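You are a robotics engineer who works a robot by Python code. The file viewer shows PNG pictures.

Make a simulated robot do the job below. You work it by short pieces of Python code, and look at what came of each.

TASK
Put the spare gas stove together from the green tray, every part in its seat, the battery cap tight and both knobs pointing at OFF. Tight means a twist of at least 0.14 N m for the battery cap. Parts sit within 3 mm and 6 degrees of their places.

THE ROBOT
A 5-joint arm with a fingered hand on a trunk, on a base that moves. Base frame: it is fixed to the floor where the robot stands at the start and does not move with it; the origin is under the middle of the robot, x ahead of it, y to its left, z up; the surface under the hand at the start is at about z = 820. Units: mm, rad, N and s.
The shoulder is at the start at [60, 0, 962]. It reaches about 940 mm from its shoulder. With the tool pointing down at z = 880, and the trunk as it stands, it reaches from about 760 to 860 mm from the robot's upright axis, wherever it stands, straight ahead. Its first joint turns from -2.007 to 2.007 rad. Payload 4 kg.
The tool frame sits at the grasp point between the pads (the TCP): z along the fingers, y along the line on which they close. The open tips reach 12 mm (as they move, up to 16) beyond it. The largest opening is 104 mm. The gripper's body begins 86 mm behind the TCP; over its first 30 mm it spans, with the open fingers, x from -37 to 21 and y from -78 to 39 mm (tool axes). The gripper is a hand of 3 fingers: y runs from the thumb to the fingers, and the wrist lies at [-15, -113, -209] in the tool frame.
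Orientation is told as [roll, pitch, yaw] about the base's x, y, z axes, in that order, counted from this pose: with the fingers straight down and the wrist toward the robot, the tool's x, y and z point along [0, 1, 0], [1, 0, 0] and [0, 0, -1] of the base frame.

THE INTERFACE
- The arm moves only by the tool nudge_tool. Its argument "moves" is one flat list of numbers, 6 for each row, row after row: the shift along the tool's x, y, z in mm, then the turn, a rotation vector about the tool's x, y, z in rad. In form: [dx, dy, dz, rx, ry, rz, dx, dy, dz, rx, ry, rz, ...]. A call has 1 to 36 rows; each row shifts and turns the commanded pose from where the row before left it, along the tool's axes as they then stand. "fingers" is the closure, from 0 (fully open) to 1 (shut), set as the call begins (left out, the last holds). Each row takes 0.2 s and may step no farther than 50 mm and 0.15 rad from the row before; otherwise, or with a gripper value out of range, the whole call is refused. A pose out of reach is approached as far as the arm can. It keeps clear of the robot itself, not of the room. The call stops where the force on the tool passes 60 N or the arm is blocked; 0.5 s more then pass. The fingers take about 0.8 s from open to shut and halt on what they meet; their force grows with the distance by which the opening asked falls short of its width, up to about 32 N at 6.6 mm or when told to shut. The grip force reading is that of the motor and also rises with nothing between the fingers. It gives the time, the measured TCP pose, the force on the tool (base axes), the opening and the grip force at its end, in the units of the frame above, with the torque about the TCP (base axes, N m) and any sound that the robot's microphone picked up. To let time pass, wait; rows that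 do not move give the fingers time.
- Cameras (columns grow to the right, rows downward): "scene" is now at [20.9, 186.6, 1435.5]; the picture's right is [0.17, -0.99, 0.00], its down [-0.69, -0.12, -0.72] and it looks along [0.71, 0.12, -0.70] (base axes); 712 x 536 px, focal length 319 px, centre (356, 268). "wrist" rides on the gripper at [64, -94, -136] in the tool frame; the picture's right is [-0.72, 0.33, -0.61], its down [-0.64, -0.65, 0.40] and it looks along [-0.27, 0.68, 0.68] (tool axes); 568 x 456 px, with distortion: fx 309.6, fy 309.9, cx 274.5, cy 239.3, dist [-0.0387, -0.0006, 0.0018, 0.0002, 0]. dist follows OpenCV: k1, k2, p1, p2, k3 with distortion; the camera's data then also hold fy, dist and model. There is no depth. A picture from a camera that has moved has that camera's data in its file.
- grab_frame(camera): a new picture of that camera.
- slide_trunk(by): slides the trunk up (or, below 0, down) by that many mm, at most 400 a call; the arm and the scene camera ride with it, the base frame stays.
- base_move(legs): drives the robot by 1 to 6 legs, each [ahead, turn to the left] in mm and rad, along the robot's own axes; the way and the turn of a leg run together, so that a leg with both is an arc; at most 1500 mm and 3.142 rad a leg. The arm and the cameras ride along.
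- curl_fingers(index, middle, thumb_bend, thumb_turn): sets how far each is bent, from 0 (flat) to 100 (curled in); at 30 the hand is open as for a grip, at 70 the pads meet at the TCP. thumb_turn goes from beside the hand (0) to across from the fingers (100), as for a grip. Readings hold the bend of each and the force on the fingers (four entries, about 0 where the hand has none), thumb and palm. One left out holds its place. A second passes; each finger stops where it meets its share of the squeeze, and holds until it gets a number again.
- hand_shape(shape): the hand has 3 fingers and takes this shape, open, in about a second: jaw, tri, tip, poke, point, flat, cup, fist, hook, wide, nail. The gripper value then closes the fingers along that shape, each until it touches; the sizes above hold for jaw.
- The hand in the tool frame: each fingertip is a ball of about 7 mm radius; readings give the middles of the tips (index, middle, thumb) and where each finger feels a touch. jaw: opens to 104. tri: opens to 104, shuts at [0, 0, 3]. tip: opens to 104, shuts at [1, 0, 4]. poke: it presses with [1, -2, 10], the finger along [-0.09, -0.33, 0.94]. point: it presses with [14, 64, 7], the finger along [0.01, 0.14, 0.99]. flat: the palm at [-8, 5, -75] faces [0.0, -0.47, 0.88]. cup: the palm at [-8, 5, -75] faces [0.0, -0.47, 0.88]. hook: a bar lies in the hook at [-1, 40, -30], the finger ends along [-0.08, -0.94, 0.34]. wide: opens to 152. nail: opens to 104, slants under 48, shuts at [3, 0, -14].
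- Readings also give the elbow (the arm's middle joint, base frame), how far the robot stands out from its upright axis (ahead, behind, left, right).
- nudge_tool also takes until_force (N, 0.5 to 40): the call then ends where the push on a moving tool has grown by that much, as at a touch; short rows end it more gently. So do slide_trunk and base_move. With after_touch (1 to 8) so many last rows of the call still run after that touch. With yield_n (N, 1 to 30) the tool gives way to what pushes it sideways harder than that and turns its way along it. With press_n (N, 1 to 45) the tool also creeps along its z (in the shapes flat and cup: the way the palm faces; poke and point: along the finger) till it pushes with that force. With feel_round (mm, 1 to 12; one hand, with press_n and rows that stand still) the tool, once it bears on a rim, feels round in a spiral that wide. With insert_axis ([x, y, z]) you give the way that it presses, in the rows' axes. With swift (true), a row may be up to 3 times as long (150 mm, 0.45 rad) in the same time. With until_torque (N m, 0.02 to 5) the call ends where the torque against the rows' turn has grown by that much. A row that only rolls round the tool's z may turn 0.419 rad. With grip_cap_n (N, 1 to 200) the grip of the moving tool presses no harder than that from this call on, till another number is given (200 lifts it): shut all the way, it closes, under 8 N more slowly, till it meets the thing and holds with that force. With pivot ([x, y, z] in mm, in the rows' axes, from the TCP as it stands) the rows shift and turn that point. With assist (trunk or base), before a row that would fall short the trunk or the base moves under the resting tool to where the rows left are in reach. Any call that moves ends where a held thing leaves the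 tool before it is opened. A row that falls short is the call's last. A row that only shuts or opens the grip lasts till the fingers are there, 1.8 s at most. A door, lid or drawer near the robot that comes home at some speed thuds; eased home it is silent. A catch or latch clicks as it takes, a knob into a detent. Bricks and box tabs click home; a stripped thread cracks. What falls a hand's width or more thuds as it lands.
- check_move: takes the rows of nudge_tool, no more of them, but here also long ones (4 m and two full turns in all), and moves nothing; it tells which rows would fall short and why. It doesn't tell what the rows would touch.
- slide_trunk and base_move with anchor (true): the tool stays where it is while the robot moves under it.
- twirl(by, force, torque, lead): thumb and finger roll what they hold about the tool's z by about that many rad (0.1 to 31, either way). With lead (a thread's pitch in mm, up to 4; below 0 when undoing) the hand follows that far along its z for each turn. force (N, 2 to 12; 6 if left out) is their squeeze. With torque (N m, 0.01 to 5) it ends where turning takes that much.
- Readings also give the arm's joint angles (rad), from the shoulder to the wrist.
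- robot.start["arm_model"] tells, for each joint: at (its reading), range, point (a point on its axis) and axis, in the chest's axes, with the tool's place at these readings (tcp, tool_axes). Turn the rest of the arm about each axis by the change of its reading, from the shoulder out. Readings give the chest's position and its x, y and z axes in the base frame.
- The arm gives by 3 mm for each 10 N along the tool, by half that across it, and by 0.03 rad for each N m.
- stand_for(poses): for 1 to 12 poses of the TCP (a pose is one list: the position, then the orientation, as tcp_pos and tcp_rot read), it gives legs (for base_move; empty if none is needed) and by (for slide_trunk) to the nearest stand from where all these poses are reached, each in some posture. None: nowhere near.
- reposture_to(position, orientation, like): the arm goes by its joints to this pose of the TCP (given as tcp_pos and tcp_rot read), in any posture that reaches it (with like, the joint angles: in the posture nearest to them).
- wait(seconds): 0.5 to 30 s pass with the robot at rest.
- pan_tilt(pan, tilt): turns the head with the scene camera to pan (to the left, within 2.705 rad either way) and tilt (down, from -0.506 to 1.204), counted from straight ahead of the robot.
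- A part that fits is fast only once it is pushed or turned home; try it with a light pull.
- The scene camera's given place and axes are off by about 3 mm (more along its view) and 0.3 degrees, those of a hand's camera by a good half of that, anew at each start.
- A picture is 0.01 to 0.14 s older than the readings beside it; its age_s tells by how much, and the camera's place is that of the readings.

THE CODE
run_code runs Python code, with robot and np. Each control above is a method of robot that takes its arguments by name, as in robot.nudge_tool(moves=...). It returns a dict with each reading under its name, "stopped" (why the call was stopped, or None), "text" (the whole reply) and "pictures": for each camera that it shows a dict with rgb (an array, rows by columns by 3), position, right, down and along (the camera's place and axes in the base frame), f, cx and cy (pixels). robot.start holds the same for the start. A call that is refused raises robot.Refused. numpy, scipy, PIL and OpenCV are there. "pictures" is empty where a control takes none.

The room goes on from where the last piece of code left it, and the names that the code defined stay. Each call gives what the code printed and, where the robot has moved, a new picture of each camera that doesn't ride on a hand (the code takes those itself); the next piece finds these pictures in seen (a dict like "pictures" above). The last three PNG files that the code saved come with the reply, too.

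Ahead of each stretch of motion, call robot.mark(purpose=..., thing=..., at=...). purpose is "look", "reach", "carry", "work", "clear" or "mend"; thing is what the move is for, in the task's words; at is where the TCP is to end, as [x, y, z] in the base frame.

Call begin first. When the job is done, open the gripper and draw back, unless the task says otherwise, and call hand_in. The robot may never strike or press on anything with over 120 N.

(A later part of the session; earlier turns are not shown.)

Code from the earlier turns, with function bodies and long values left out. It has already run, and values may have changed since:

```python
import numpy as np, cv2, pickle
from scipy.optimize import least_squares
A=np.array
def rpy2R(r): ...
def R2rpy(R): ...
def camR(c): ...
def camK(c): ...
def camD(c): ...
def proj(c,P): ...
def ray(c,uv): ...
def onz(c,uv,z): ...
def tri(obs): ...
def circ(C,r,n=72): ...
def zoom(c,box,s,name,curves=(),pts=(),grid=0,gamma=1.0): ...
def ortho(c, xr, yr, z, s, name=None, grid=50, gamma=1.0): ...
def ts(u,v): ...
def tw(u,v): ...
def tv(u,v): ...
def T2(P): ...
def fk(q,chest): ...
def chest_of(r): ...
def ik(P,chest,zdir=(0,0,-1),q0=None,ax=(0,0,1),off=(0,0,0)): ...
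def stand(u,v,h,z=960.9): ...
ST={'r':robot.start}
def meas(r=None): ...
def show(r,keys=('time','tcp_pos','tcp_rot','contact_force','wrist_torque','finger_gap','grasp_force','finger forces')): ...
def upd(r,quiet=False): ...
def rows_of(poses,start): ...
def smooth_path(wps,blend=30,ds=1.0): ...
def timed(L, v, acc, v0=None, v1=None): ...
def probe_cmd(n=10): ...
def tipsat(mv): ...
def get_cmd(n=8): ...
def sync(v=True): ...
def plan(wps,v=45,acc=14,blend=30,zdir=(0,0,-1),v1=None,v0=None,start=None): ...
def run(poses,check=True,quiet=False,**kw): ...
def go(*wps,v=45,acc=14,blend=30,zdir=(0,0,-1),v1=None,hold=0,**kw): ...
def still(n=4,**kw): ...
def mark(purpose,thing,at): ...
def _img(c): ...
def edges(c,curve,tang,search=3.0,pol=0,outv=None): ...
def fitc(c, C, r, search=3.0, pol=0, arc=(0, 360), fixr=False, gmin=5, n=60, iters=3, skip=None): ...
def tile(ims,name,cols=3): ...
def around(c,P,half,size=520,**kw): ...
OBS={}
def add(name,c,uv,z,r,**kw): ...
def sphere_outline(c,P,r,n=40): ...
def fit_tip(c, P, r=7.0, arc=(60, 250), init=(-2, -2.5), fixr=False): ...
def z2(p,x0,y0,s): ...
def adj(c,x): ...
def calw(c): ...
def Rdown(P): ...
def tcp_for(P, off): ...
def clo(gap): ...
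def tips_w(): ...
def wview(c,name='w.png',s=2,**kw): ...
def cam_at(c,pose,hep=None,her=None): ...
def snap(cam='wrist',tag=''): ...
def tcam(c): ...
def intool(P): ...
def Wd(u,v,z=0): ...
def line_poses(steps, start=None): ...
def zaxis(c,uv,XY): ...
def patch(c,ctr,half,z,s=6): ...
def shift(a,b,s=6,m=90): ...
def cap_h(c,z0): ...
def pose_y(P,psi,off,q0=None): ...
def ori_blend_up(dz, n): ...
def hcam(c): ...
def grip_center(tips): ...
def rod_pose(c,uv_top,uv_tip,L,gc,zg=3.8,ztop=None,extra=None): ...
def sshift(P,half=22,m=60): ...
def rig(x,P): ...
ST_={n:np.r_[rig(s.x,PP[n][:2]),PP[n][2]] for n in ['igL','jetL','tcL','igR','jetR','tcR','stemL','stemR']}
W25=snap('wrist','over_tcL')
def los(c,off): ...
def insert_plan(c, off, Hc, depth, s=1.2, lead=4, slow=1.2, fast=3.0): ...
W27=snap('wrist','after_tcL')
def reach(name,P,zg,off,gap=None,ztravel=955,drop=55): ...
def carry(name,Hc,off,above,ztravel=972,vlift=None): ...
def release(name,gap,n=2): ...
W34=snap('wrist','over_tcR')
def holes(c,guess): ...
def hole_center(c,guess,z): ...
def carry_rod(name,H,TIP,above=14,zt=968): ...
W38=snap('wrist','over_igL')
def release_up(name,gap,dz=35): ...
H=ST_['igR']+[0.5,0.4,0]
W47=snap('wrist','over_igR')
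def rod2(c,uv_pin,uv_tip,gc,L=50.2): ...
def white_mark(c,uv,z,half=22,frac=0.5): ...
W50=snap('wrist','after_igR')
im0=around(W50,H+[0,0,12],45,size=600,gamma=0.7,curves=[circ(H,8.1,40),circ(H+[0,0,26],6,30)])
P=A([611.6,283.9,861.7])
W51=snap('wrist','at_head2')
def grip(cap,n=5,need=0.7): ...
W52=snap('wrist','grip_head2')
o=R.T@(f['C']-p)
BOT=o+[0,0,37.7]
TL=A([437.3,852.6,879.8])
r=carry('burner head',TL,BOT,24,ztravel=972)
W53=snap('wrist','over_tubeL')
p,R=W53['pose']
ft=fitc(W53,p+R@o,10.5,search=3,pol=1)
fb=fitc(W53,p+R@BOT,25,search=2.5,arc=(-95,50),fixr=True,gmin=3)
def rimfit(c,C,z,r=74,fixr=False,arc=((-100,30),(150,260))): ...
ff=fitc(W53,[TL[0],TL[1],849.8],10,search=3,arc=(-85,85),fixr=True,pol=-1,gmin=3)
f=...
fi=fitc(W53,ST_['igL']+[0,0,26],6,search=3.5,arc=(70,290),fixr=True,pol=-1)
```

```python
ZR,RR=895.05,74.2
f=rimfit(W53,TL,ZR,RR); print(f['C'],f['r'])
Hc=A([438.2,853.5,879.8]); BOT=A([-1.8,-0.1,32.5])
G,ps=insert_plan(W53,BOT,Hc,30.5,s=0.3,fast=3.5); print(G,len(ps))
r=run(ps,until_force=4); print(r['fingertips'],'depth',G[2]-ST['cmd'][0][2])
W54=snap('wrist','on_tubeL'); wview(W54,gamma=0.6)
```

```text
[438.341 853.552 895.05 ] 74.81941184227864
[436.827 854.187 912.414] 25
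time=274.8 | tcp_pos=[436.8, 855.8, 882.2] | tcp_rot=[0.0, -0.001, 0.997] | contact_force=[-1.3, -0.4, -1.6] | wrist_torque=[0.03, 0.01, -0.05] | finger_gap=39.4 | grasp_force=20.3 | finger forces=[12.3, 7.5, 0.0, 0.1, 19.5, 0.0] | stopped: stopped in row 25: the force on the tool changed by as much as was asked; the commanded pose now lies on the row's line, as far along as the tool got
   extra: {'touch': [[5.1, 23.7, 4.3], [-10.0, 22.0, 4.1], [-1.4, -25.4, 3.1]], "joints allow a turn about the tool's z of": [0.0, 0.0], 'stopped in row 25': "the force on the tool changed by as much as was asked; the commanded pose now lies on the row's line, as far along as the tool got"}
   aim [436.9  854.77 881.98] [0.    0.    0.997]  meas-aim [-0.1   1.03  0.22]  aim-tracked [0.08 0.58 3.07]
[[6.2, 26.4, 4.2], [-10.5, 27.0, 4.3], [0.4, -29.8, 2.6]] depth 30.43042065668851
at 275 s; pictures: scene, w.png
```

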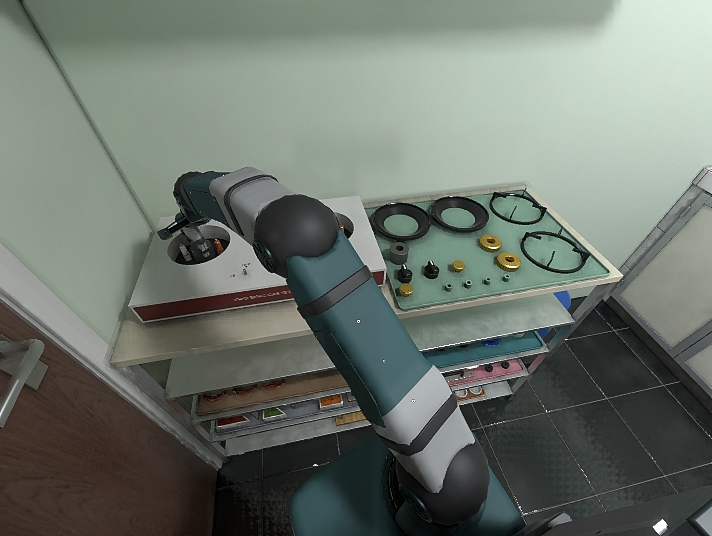

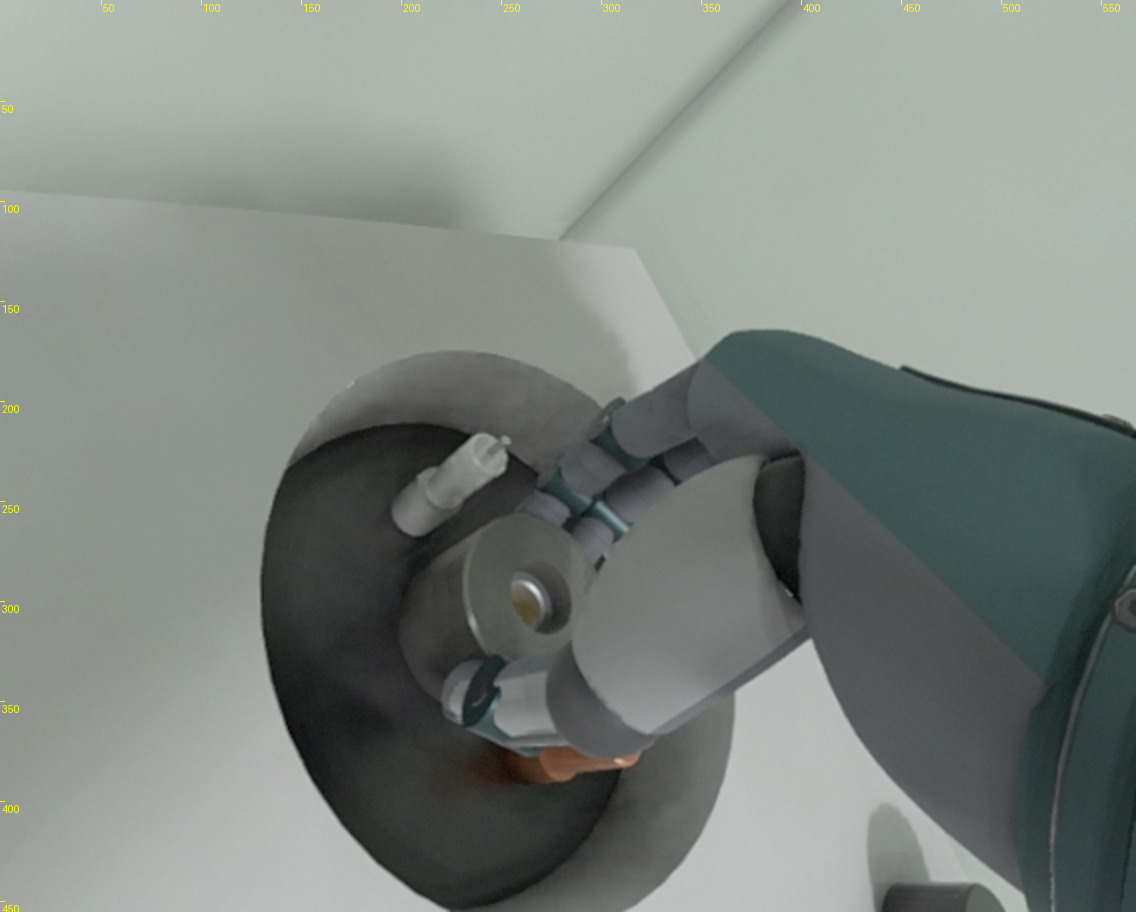

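```python
r=release('burner head',63,n=3); print(r['finger_gap'],r['grasp_force'])
ims=[]; fh=add('head1',W51,(105,246.5),861.7,10.5,search=3,pol=1)
P=A([575.9,361.1,861.7])
r=reach('burner head',P,852.5,(-1.8,0.2,3.8),ztravel=955); print(r['fingertips'])
W55=snap('wrist','at_head1'); p,R=W55['pose']; print(W55['dread'])
f=fitc(W55,P,10.5,search=3.5,pol=1); o=R.T@(f['C']-p); print(f['C'],f['r'],o,f['res'])
wview(W55,curves=[circ(f['C'],10.5,30),circ(f['C'],25),circ(f['C']-[0,0,37.7],25)],gamma=0.7)
```

```text
63.9 0.0
head1 at_head2 [575.15 360.92 861.7 ] 10.49 0.07 60
time=280.1 | tcp_pos=[574.1, 365.2, 856.1] | tcp_rot=[0.0, 0.001, 0.194] | contact_force=[0.5, -0.1, -0.2] | wrist_torque=[0.02, -0.01, 0.01] | finger_gap=63.8 | grasp_force=0.0 | finger forces=[0.0, 0.1, 0.0, 0.0, 0.1, 0.0] | stopped: None
   extra: {"joints allow a turn about the tool's z of": [0.0, 0.0]}
[[6.1, 39.1, 4.0], [-11.7, 38.8, 4.6], [0.9, -39.5, 2.4]]
[ 2.047 -0.171 -0.821]
[575.394 360.88  861.7  ] 10.449309333327744 [-2.737 -0.276 -5.072] 0.04546155475403803
at 280 s; pictures: scene, w.png
```

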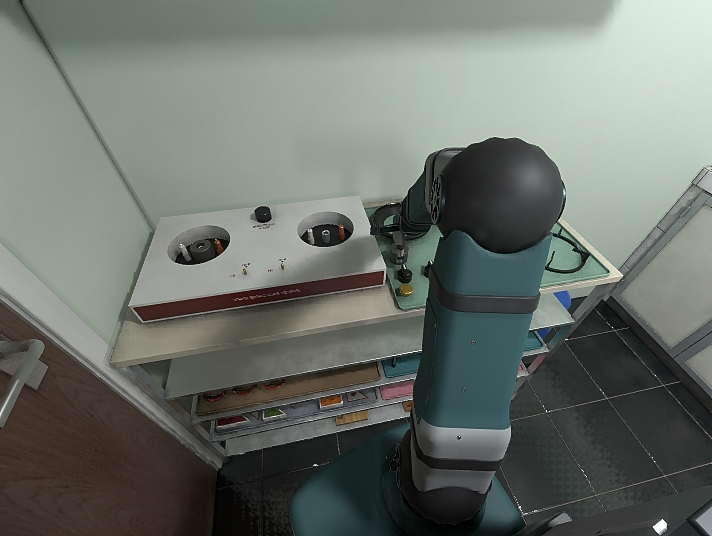

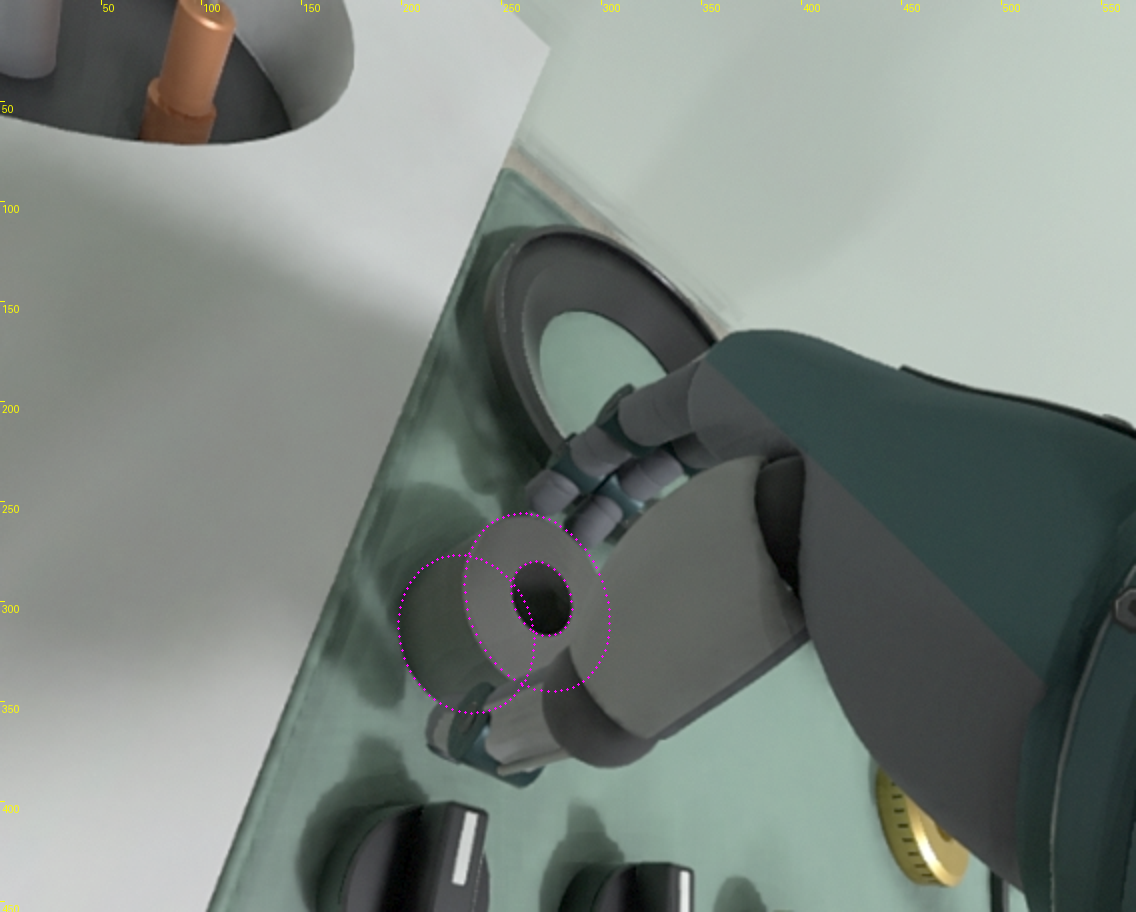

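```python
r=grip(20)
W56=snap('wrist','grip_head1'); p,R=W56['pose']
f=fitc(W56,f['C'],10.5,search=3,pol=1); o=R.T@(f['C']-p); print(f['C'],f['r'],o,f['res'])
assert r['grasp_force']>8 and r['finger_gap']>30
BOT=o+[0,0,37.7]; TR=A([572.3,562.4,879.8])
r=carry('burner head',TR,BOT,24,ztravel=975); print(r['fingertips'],grip_center(r['fingertips']))
W57=snap('wrist','over_tubeR'); p,R=W57['pose']; print(W57['dread'])
ft=fitc(W57,p+R@o,10.5,search=3,pol=1); print(R.T@(ft['C']-p),ft['r'],ft['res'])
fb=fitc(W57,p+R@BOT,25,search=2.5,arc=(-95,50),fixr=True,gmin=3); print(R.T@(fb['C']-p),fb['res'],fb['n'])
fr=rimfit(W57,TR,ZR,RR); print('rim',fr['C'],fr['r'],fr['res'])
ff=fitc(W57,[*fr['C'][:2],849.8],10,search=3,arc=(-85,85),fixr=True,pol=-1,gmin=3); print('foot',ff['C'],ff['res'])
wview(W57,curves=[circ(ft['C'],10.5,30),circ(fb['C'],25),circ(ff['C'],10,30),circ(fr['C'],fr['r'],120)],gamma=0.7)
```

```text
time=281.8 | tcp_pos=[574.2, 365.2, 856.0] | tcp_rot=[0.0, 0.001, 0.194] | contact_force=[-0.2, 0.6, 0.6] | wrist_torque=[-0.02, 0.01, -0.01] | finger_gap=40.4 | grasp_force=20.2 | finger forces=[12.1, 7.3, 0.0, 0.0, 18.1, 0.0] | stopped: None
   extra: {'mean force': [-0.04, 0.19, 0.13], 'touch': [[4.2, 23.1, 3.4], [-10.1, 21.7, 3.6], [1.5, -26.2, 3.7]], "joints allow a turn about the tool's z of": [0.0, 0.0]}
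[[6.3, 25.5, 4.2], [-11.5, 26.4, 4.0], [-0.6, -30.5, 2.5]] (array([-3.996, -1.656]), np.float64(29.0427175661129))
[575.616 360.858 861.7  ] 10.455946710199067 [-2.793 -0.116 -5.102] 0.050900550263395586
time=284.7 | tcp_pos=[572.0, 565.7, 935.1] | tcp_rot=[-0.001, 0.0, 0.534] | contact_force=[0.3, 0.7, -3.2] | wrist_torque=[0.0, -0.01, -0.02] | finger_gap=38.9 | grasp_force=19.8 | finger forces=[11.9, 7.5, 0.0, 0.0, 19.6, 0.0] | stopped: None
   extra: {'touch': [[6.5, 23.2, 4.4], [-9.9, 22.1, 3.7], [-0.4, -25.3, 2.8]], "joints allow a turn about the tool's z of": [0.0, 0.0]}
[[7.2, 26.1, 4.0], [-11.4, 27.1, 4.9], [0.1, -30.8, 2.6]] (array([-3.608, -1.444]), np.float64(29.588853782544117))
[1.077 2.004 1.615]
[-2.983 -0.078 -5.102] 10.277792092680613 0.13313442289532976
[-1.774 -0.065 32.598] 0.12330352329725629 21
rim [572.629 562.2   895.05 ] 74.74314658006998 0.08997815531723499
foot [572.581 562.518 849.8  ] 0.09069691721245474
at 285 s; pictures: scene, w.png
```

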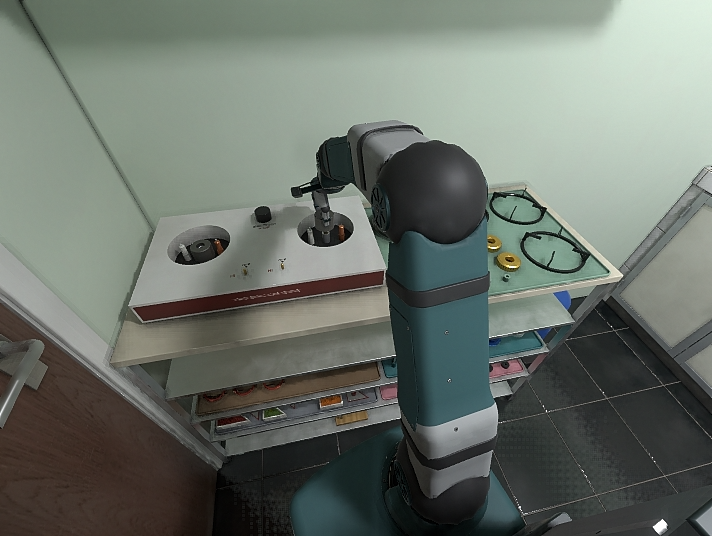

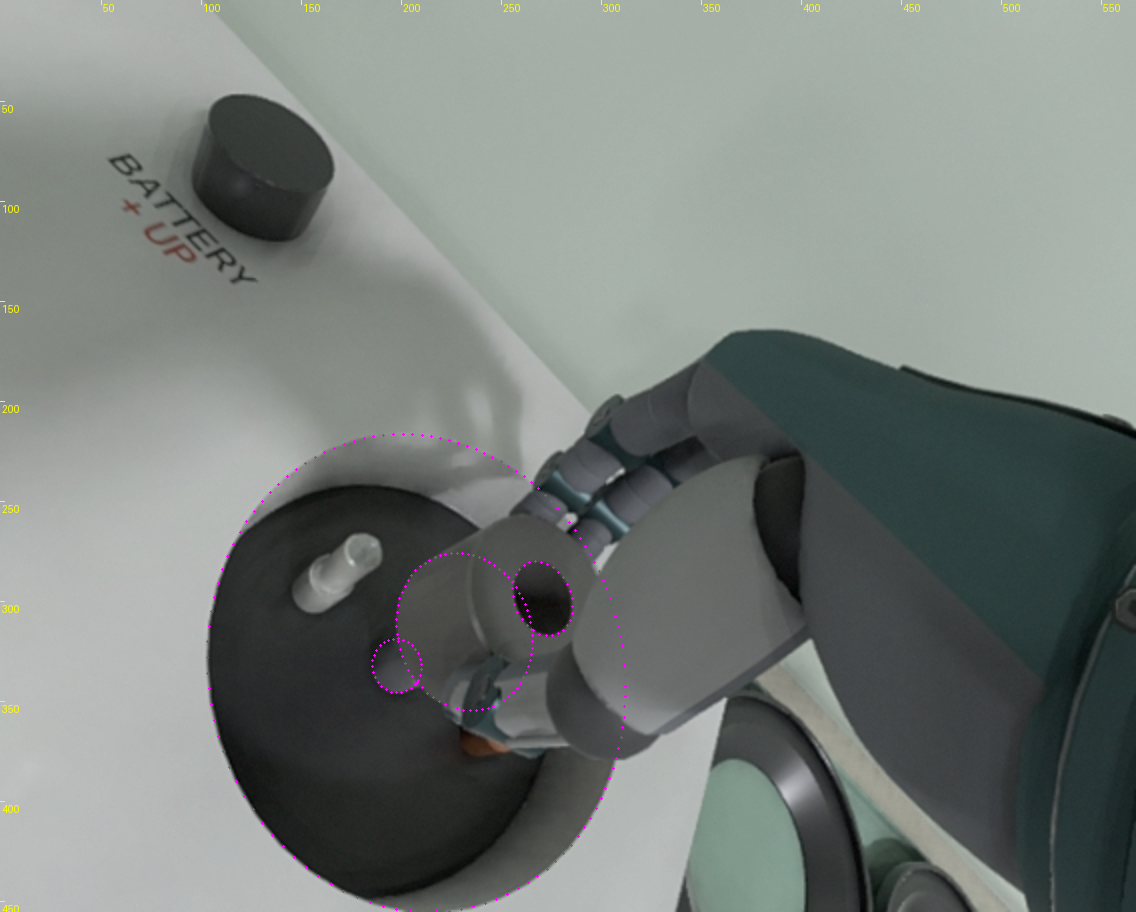

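```python
Hc=A([572.45,562.45,879.8]); BOT=A([-2.0,-0.07,32.6])
G,ps=insert_plan(W57,BOT,Hc,30.5,s=0.3,fast=3.5); print(G,len(ps))
r=run(ps,until_force=4.5); print(r['fingertips'],'depth',G[2]-ST['cmd'][0][2])
W58=snap('wrist','on_tubeR'); wview(W58,gamma=0.6)
```

```text
[571.024 563.431 913.046] 25
time=290.5 | tcp_pos=[571.7, 564.6, 881.2] | tcp_rot=[0.0, 0.0, 0.531] | contact_force=[-1.1, 0.5, -1.3] | wrist_torque=[0.04, -0.02, -0.01] | finger_gap=39.3 | grasp_force=20.7 | finger forces=[12.1, 8.8, 0.1, 0.0, 19.8, 0.0] | stopped: stopped in row 25: the force on the tool changed by as much as was asked; the commanded pose now lies on the row's line, as far along as the tool got
   extra: {'touch': [[4.4, 22.5, 4.1], [-10.4, 21.8, 3.3], [-0.1, -26.4, 3.1]], "joints allow a turn about the tool's z of": [0.0, 0.0], 'stopped in row 25': "the force on the tool changed by as much as was asked; the commanded pose now lies on the row's line, as far along as the tool got"}
   aim [571.62 563.65 881.27] [ 0.    -0.     0.529]  meas-aim [ 0.08  0.95 -0.07]  aim-tracked [0.6  0.22 1.72]
[[5.9, 25.5, 4.4], [-11.9, 26.8, 4.7], [0.1, -30.8, 2.6]] depth 31.77750166769181
at 290 s; pictures: scene, w.png
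```

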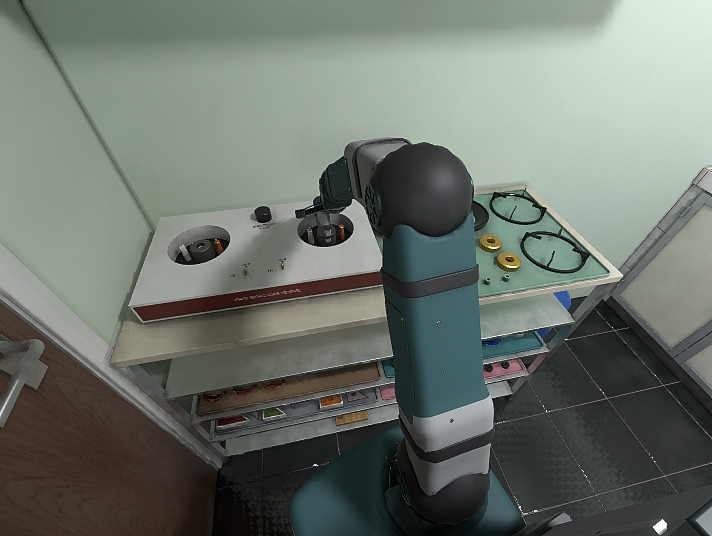

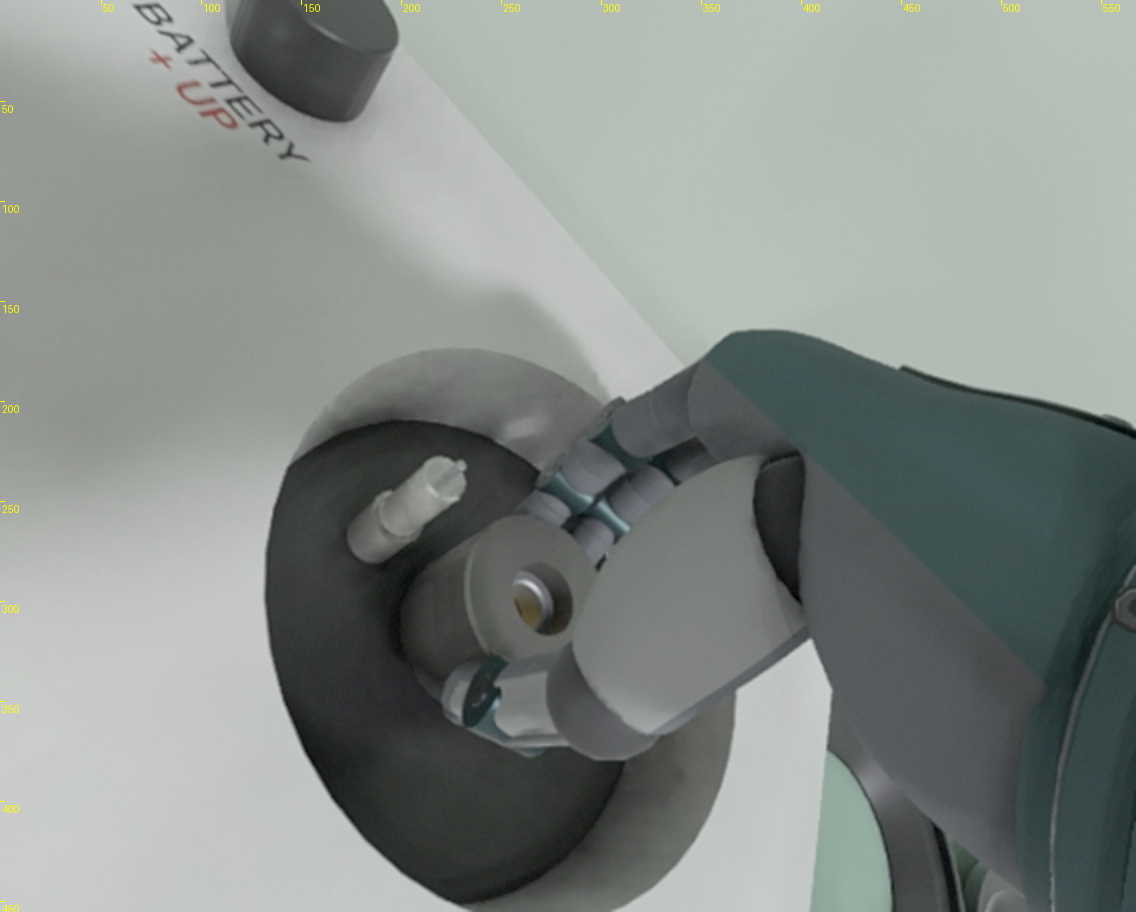

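```python
r=release('burner head',73,n=3); print(r['finger_gap'],r['grasp_force'])
P=A([688.2,116.3,842.0])
r=reach('flame ring',P,833.5,(-2.0,0.0,3.8),ztravel=950); print(r['fingertips'])
W59=snap('wrist','at_ring1'); p,R=W59['pose']; print(W59['dread'])
fb=fitc(W59,[P[0],P[1],824],30.1,search=3.5,arc=(-90,40),fixr=True); o=R.T@(fb['C']-p); print(fb['C'],o,fb['res'])
fh=fitc(W59,[*fb['C'][:2],841.5],11.3,search=2.5,pol=1); print(fh['C'],fh['r'],fh['res'])
wview(W59,curves=[circ(fb['C'],30.1),circ(fh['C'],fh['r'],30)],gamma=0.7)
```

```text
74.5 0.0
time=295.9 | tcp_pos=[688.7, 117.7, 837.6] | tcp_rot=[0.0, -0.003, -0.229] | contact_force=[0.2, 0.2, 0.3] | wrist_torque=[-0.01, 0.01, 0.01] | finger_gap=74.5 | grasp_force=0.0 | finger forces=[0.0, 0.2, 0.1, 0.0, 0.0, 0.0] | stopped: None
   extra: {"joints allow a turn about the tool's z of": [0.0, 0.0]}
[[6.1, 44.1, 3.8], [-10.4, 44.4, 4.0], [-0.1, -44.5, 2.8]]
[-0.002 -1.441 -0.002]
[689.149 115.909 824.   ] [-2.172  1.578 13.301] 0.12684782673089992
[688.578 116.241 841.5  ] 11.39214255107632 0.10510764768125111
at 296 s; pictures: scene, w.png
```

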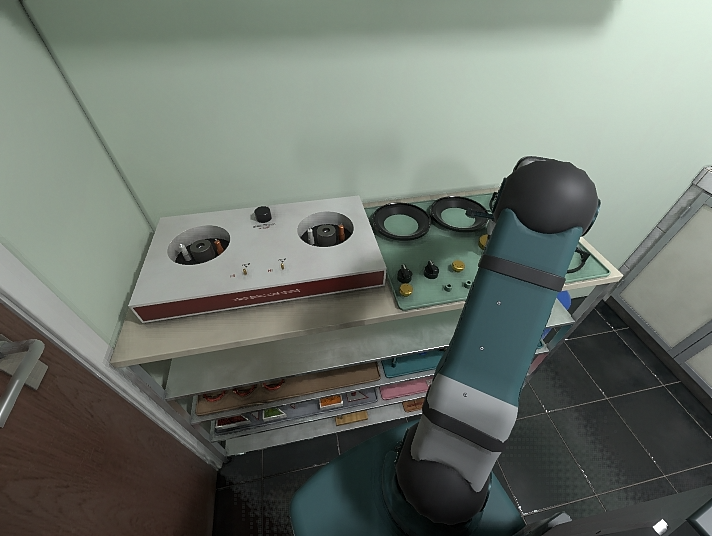

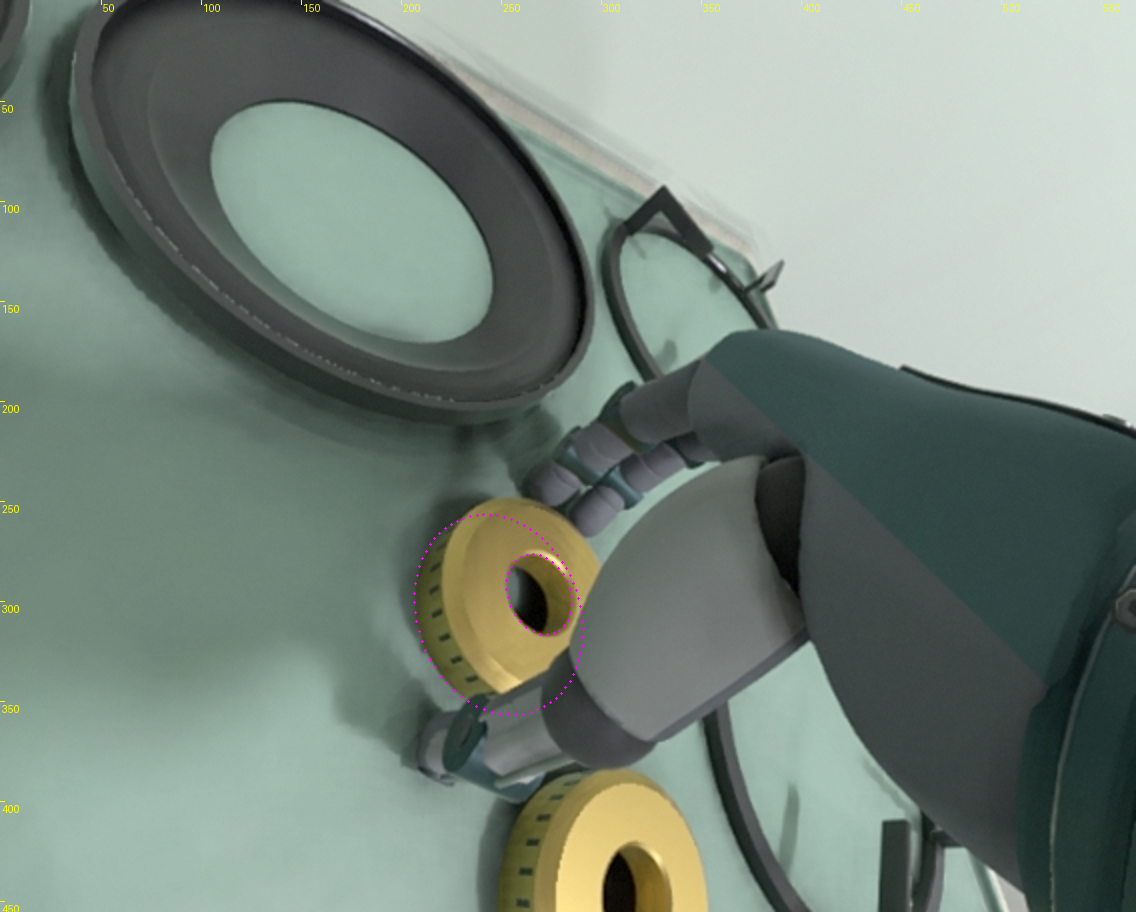

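```python
r=grip(14)
W60=snap('wrist','grip_ring1'); p,R=W60['pose']
fb=fitc(W60,fb['C'],30.1,search=3,arc=(-90,30),fixr=True); ob=R.T@(fb['C']-p)
fh=fitc(W60,[*fb['C'][:2],841.5],11.3,search=2.5,pol=1); oh=R.T@(fh['C']-p); print(ob,oh)
assert r['grasp_force']>6 and r['finger_gap']>40
HL=A([438.0,853.2,887.5])
r=carry('flame ring',HL,ob,22,ztravel=960); print(r['fingertips'],grip_center(r['fingertips']))
W61=snap('wrist','over_headL'); p,R=W61['pose']; print(W61['dread'])
fb=fitc(W61,p+R@ob,30.1,search=3,arc=(-90,30),fixr=True); fh=fitc(W61,p+R@oh,11.3,search=2.5,pol=1); print(R.T@(fb['C']-p),R.T@(fh['C']-p),fb['res'],fh['res'])
fr=rimfit(W61,HL,ZR,RR); print('rim',fr['C'],fr['r'],fr['res'])
ff=fitc(W61,[*fr['C'][:2],849.8],25,search=3,arc=(-85,85),fixr=True,gmin=2); print('foot',ff['C'],ff['res'])
wview(W61,curves=[circ(fh['C'],11.3,30),circ(fb['C'],30.1),circ(ff['C'],25),circ(fr['C'],fr['r'],120)],gamma=0.7)
```

```text
time=297.7 | tcp_pos=[689.2, 118.1, 837.3] | tcp_rot=[0.002, -0.002, -0.229] | contact_force=[-0.6, 0.2, -1.0] | wrist_torque=[0.03, -0.05, 0.0] | finger_gap=52.0 | grasp_force=13.6 | finger forces=[9.8, 4.9, 0.1, 0.1, 14.2, 0.0] | stopped: None
   extra: {'mean force': [0.2, -0.24, 0.27], 'touch': [[6.4, 28.3, 4.2], [-8.9, 28.6, 4.5], [-0.2, -31.9, 3.2]], "joints allow a turn about the tool's z of": [0.0, 0.0]}
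[[6.1, 32.3, 3.8], [-11.1, 32.6, 3.9], [-0.3, -36.7, 2.5]] (array([-3.095, -1.644]), np.float64(35.16724530066587))
[-2.472  0.246 13.188] [-2.848 -0.024 -4.312]
time=303.1 | tcp_pos=[435.2, 854.0, 922.0] | tcp_rot=[0.001, 0.004, 0.997] | contact_force=[-0.2, -0.7, -0.8] | wrist_torque=[-0.06, 0.01, -0.02] | finger_gap=50.0 | grasp_force=13.3 | finger forces=[9.9, 3.9, 0.1, 0.0, 13.5, 0.0] | stopped: None
   extra: {'touch': [[6.4, 29.5, 3.8], [-10.4, 26.4, 4.5], [0.0, -30.1, 2.8]], "joints allow a turn about the tool's z of": [0.0, 0.0]}
[[5.7, 33.3, 4.4], [-11.4, 31.3, 4.3], [0.5, -35.1, 3.5]] (array([ 1.014, -0.741]), np.float64(34.36239889933115))
[0.119 0.675 0.479]
[-2.274  1.671 13.186] [-1.685 -0.252 -4.312] 0.3006016959845317 0.15898072065034846
rim [438.338 853.303 895.05 ] 74.61384080552618 0.0881297508659461
foot [439.743 854.532 849.8  ] 0.0828218795861363
at 303 s; pictures: scene, w.png
```

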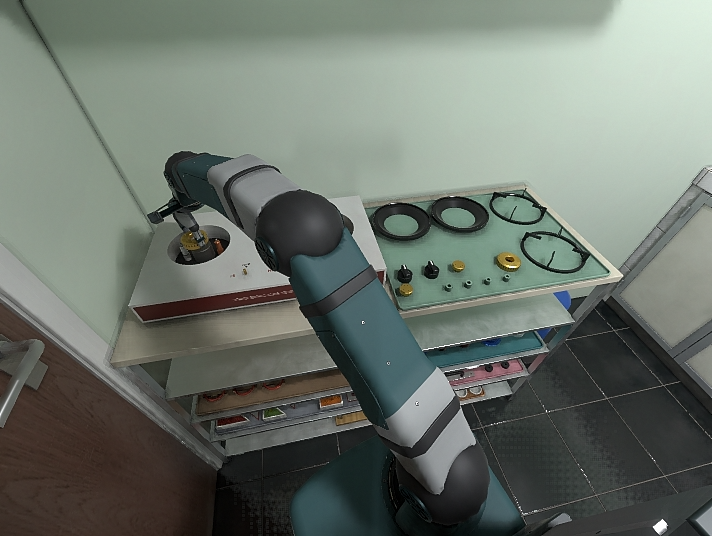

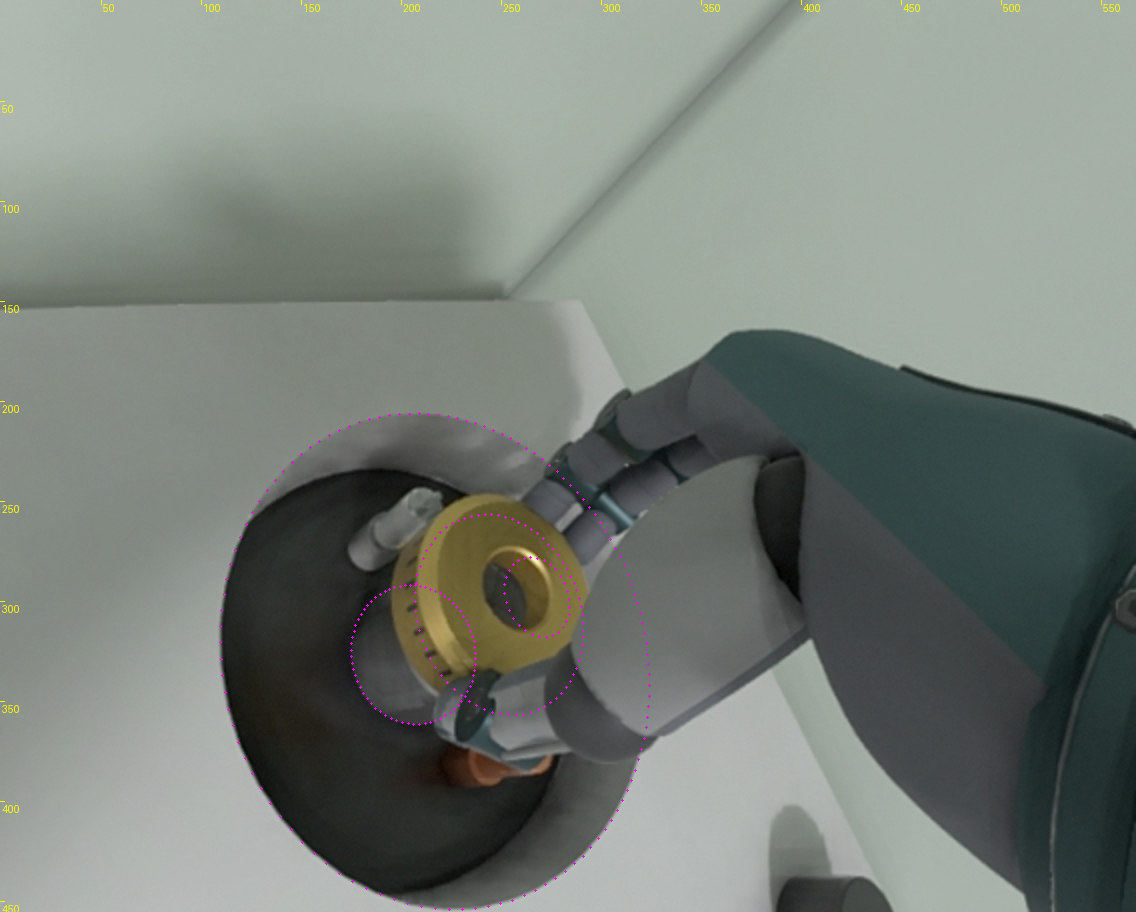

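```python
def fit3(c,C,axis,feats,search=3,iters=4,prior=None,tilt_sd=0.15):
    # feats: (height along axis, radius, arc, polarity); fits centre (3) and tilt (2) of a round part
    C=A(C,float).copy(); ax=A(axis,float); ax/=np.linalg.norm(ax); ax0=ax.copy()
    def geo(C,ax):
        d=c['position']-C; e1=d-ax*(d@ax); e1/=np.linalg.norm(e1); e2=np.cross(ax,e1); out=[]
        for h,r_,arc,pol in feats:
            t=np.radians(np.arange(arc[0],arc[1],min(12,200/r_))); U=np.cos(t)[:,None]*e1+np.sin(t)[:,None]*e2; Tn=-np.sin(t)[:,None]*e1+np.cos(t)[:,None]*e2
            out.append((C+h*ax+r_*U,Tn,U,pol))
        return out
    for it in range(iters):
        E=[edges(c,P_,Tn,max(1.5,search/(1+it*0.6)),pol,U) for P_,Tn,U,pol in geo(C,ax)]
        def un(x): a=ax+A([x[3],x[4],0]); return C+x[:3],a/np.linalg.norm(a)
        def f(x):
            C2,a2=un(x); out=[]
            for (P_,_,_,_),(e,n,g) in zip(geo(C2,a2),E):
                ok=g>4; out.append(((proj(c,P_[ok])-e[ok])*n[ok]).sum(1)*np.minimum(1,g[ok]/12))
            out.append((a2-ax0)[:2]/tilt_sd*0.3)
            if prior: out.append(prior(C2,a2)*0.3)
            return np.concatenate(out)
        s=least_squares(f,np.zeros(5),loss='cauchy',f_scale=0.4,x_scale=[1,1,1,.02,.02]); C,ax=un(s.x)
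    return dict(C=C,ax=ax,res=float(np.median(abs(s.fun))),curves=[g[0] for g in geo(C,ax)])
RINGF=[(0,30.1,(-90,35),0),(14.4,30.1,(-70,30),0),(18,26.3,(150,235),0),(14.4,30.1,(255,285),0),(17.5,11.2,(0,360),1)]
for c in (W59,W60):
    p,R=c['pose']; f=fit3(c,p+R@ob,(0,0,1),RINGF,search=2); print(R.T@(f['C']-p),R.T@f['ax'],f['res'])
im0=around(W60,f['C']+[0,0,9],62,size=800,gamma=0.7,curves=f['curves'])
p,R=W61['pose']
C0_=onz(W61,(258.5,293.5),p[2]+2)-[0,0,17.5]
f61=fit3(W61,C0_,(0,0,1),RINGF,search=4); print(R.T@(f61['C']-p),R.T@f61['ax'],f61['res'])
tile([im0,around(W61,f61['C']+[0,0,9],62,size=800,gamma=0.7,curves=f61['curves'])],'a.png')
```

```text
[-1.104 -1.788  9.606] [-0.016  0.033 -0.999] 0.31203399362844586
[-2.257  0.064 13.187] [-0.008  0.014 -1.   ] 0.2209244052429359
[ 2.877  0.639 18.106] [-0.01   0.015 -1.   ] 0.18432675096730575
at 303 s; pictures: a.png
```

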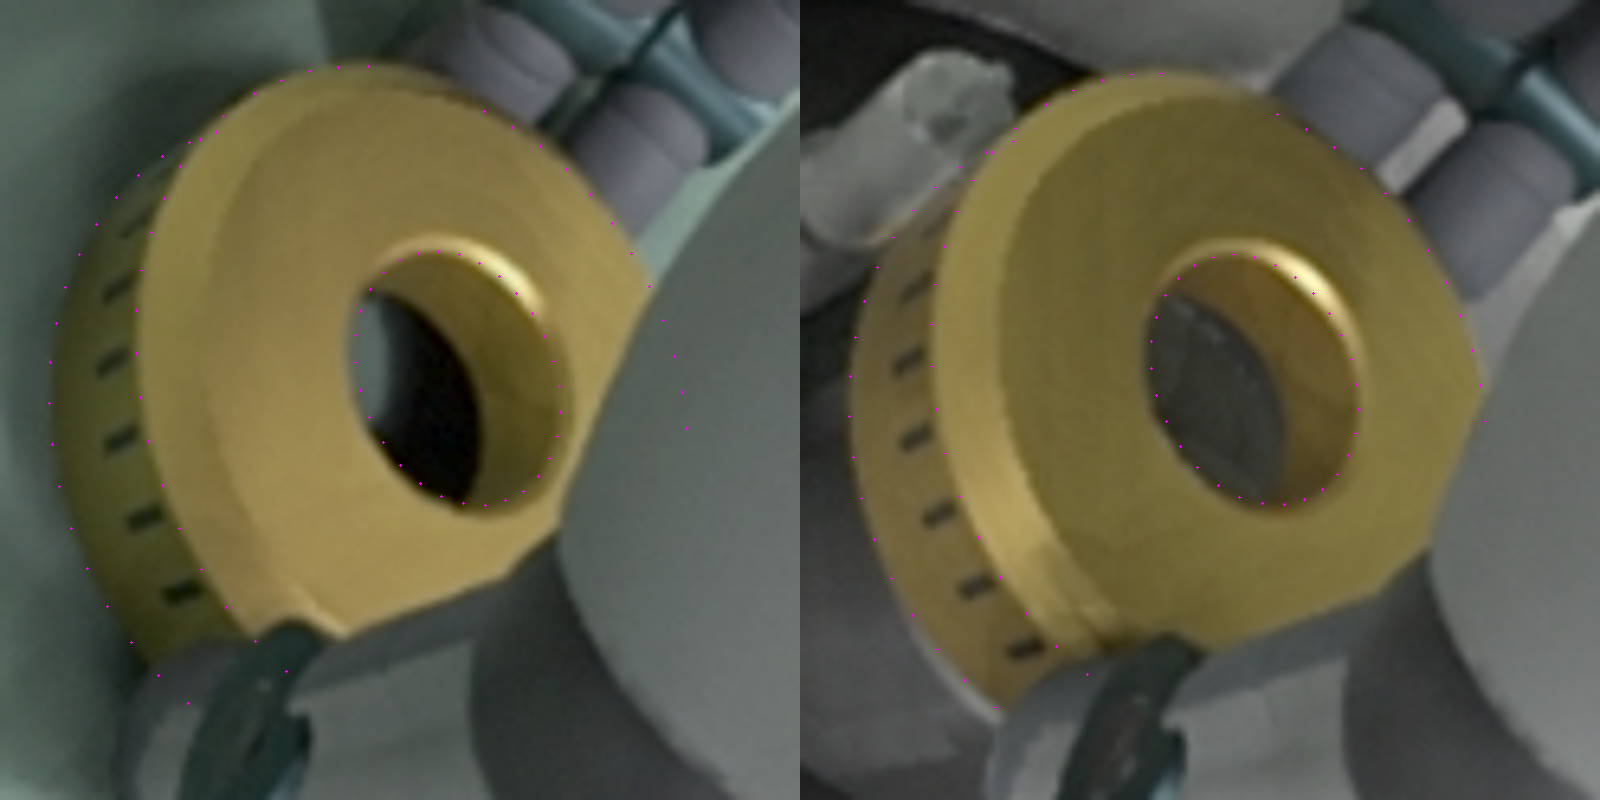

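```python
fr54=rimfit(W54,HL,ZR,RR); p4,R4=W54['pose']; fh54=fitc(W54,[*fr54['C'][:2],887.5],10.5,search=3,arc=(-120,120)); print(fr54['C'],fh54['C'],fh54['r'])
ft54=fitc(W54,fh54['C'],24.7,search=2.5,arc=(170,290),fixr=True); print(ft54['C'])
fe=fitc(W61,[*fr['C'][:2],887.2],25,search=3,arc=(15,55),fixr=True,gmin=3); print('head edge',fe['C'],fe['res'])
Hc=A([438.3,853.4,887.5]); BOT=A([2.9,0.6,18.1])
tile([around(W61,Hc,62,size=900,gamma=0.6,curves=[circ(Hc,25),circ(Hc-[0,0,37.7],25)])],'a.png')
```

```text
[437.307 852.23  895.05 ] [438.595 853.409 887.5  ] 10.438594830506867
[437.987 853.15  887.5  ]
Traceback (most recent call last):
  File "code83", line 4, in <module>
    fe=fitc(W61,[*fr['C'][:2],887.2],25,search=3,arc=(15,55),fixr=True,gmin=3); print('head edge',fe['C'],fe['res'])
                                                                                                  ~~^^^^^
TypeError: 'NoneType' object is not subscriptable
at 303 s; pictures: none, as the robot has not moved
```

```python
Hc=A([438.3,853.4,887.5]); BOT=A([2.9,0.6,18.1])
tile([around(W61,Hc-[0,0,12],55,size=800,gamma=0.6,curves=[circ(Hc,25),circ(Hc-[0,0,37.7],25)]),around(W54,Hc-[0,0,12],65,size=800,gamma=0.6,curves=[circ(fr54['C']-[0,0,7.55],25),circ(fr54['C']-[0,0,7.55],10.5,30),circ(fr54['C']-[0,0,45.25],25)])],'a.png')
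for c in (W54,W58):
    C=TL if c is W54 else TR
    fr_=rimfit(c,C,ZR,RR); fh_=fitc(c,[*fr_['C'][:2],887.5],10.5,search=3,arc=(-120,120)); print(fr_['C'],fr_['r'],fh_['C'],zaxis(c,fh_['uv'],fr_['C']))
```

```text
[437.314 852.229 895.05 ] 74.34502817823284 [438.594 853.409 887.5  ] [437.085 852.774 889.35 ]
[571.28  561.658 895.05 ] 74.23739958456115 [571.944 560.755 887.5  ] [571.216 560.809 888.322]
at 303 s; pictures: a.png
```

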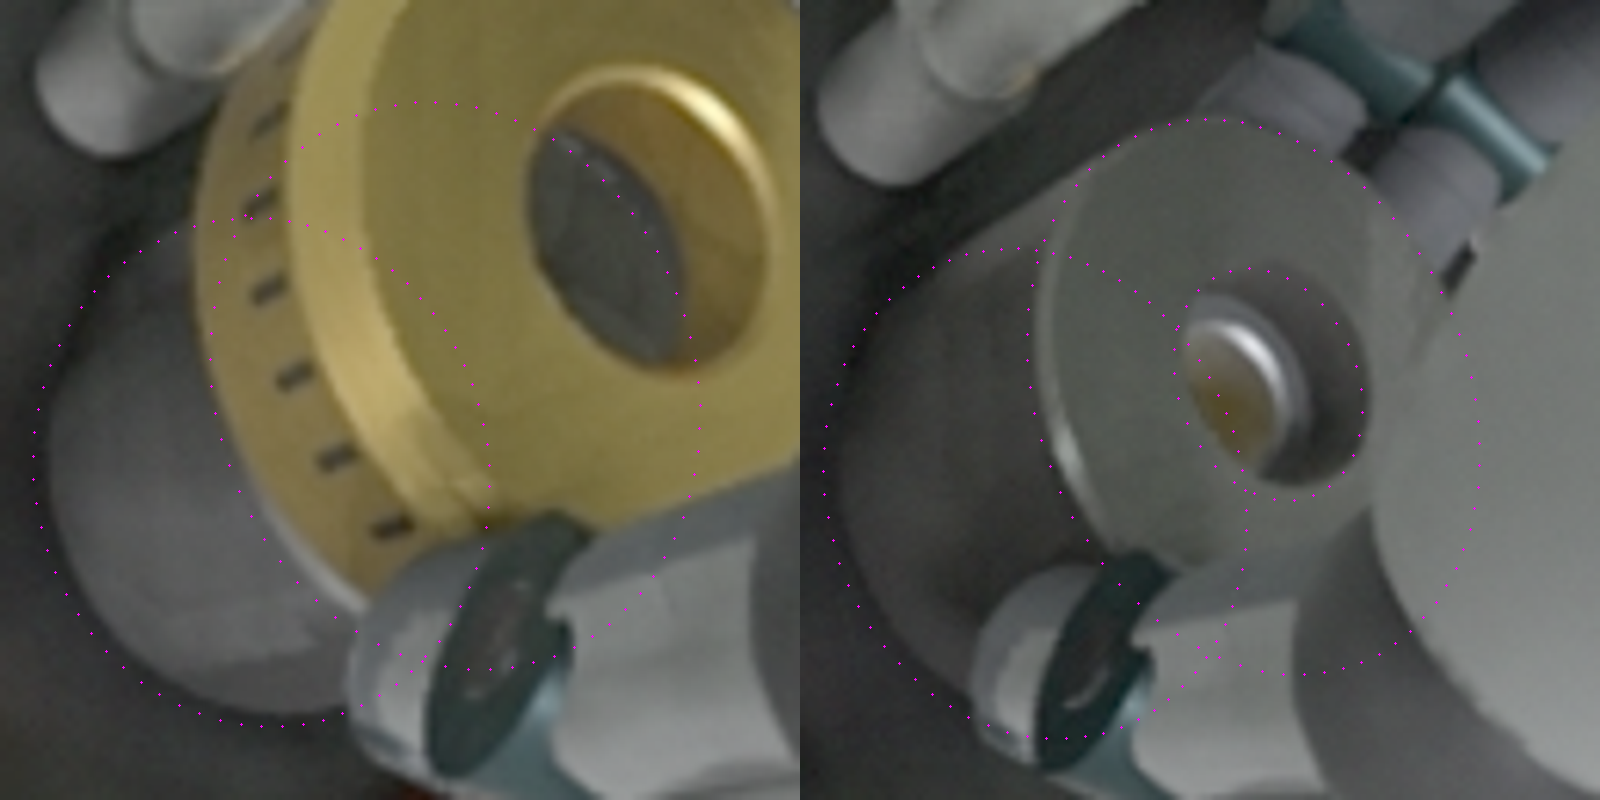

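```python
Hc=A([438.5,853.6,888.8])
G,ps=insert_plan(W61,BOT,Hc,9,s=0.8,slow=1.2,fast=1.5); print(G,len(ps))
r=run(ps,until_force=3.5); print(r['fingertips'],'depth',G[2]-ST['cmd'][0][2])
W62=snap('wrist','on_headL'); p,R=W62['pose']
f62=fit3(W62,p+R@BOT,(0,0,1),RINGF,search=4); print(f62['C'],R.T@(f62['C']-p),R.T@f62['ax'],f62['res'])
fr=rimfit(W62,HL,ZR,RR); print('rim',fr['C'],fr['r'])
wview(W62,gamma=0.7,curves=f62['curves'])
```

```text
[440.522 851.294 907.092] 19
time=306.8 | tcp_pos=[440.4, 852.2, 902.7] | tcp_rot=[-0.001, -0.001, 0.995] | contact_force=[0.2, 0.1, -1.5] | wrist_torque=[0.01, 0.03, 0.02] | finger_gap=50.1 | grasp_force=13.9 | finger forces=[9.3, 4.1, 0.1, 0.1, 13.4, 0.0] | stopped: stopped in row 16: the force on the tool changed by as much as was asked; the commanded pose now lies on the row's line, as far along as the tool got
   extra: {'touch': [[6.1, 29.1, 3.6], [-10.3, 26.1, 4.2], [0.3, -29.6, 3.2]], "joints allow a turn about the tool's z of": [0.0, 0.0], 'stopped in row 16': "the force on the tool changed by as much as was asked; the commanded pose now lies on the row's line, as far along as the tool got"}
   aim [440.14 850.85 902.51] [0.   0.   0.99]  meas-aim [0.26 1.35 0.19]  aim-tracked [-0.38 -0.44  7.41]
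[[5.7, 33.3, 4.4], [-11.4, 31.3, 4.3], [-1.1, -35.2, 2.7]] depth 4.585748210982274
[438.478 852.882 884.246] [ 2.608  0.485 17.782] [-0.007  0.02  -1.   ] 0.18519005865101262
rim [437.192 851.748 895.05 ] 74.1933400630303
at 307 s; pictures: scene, w.png
```

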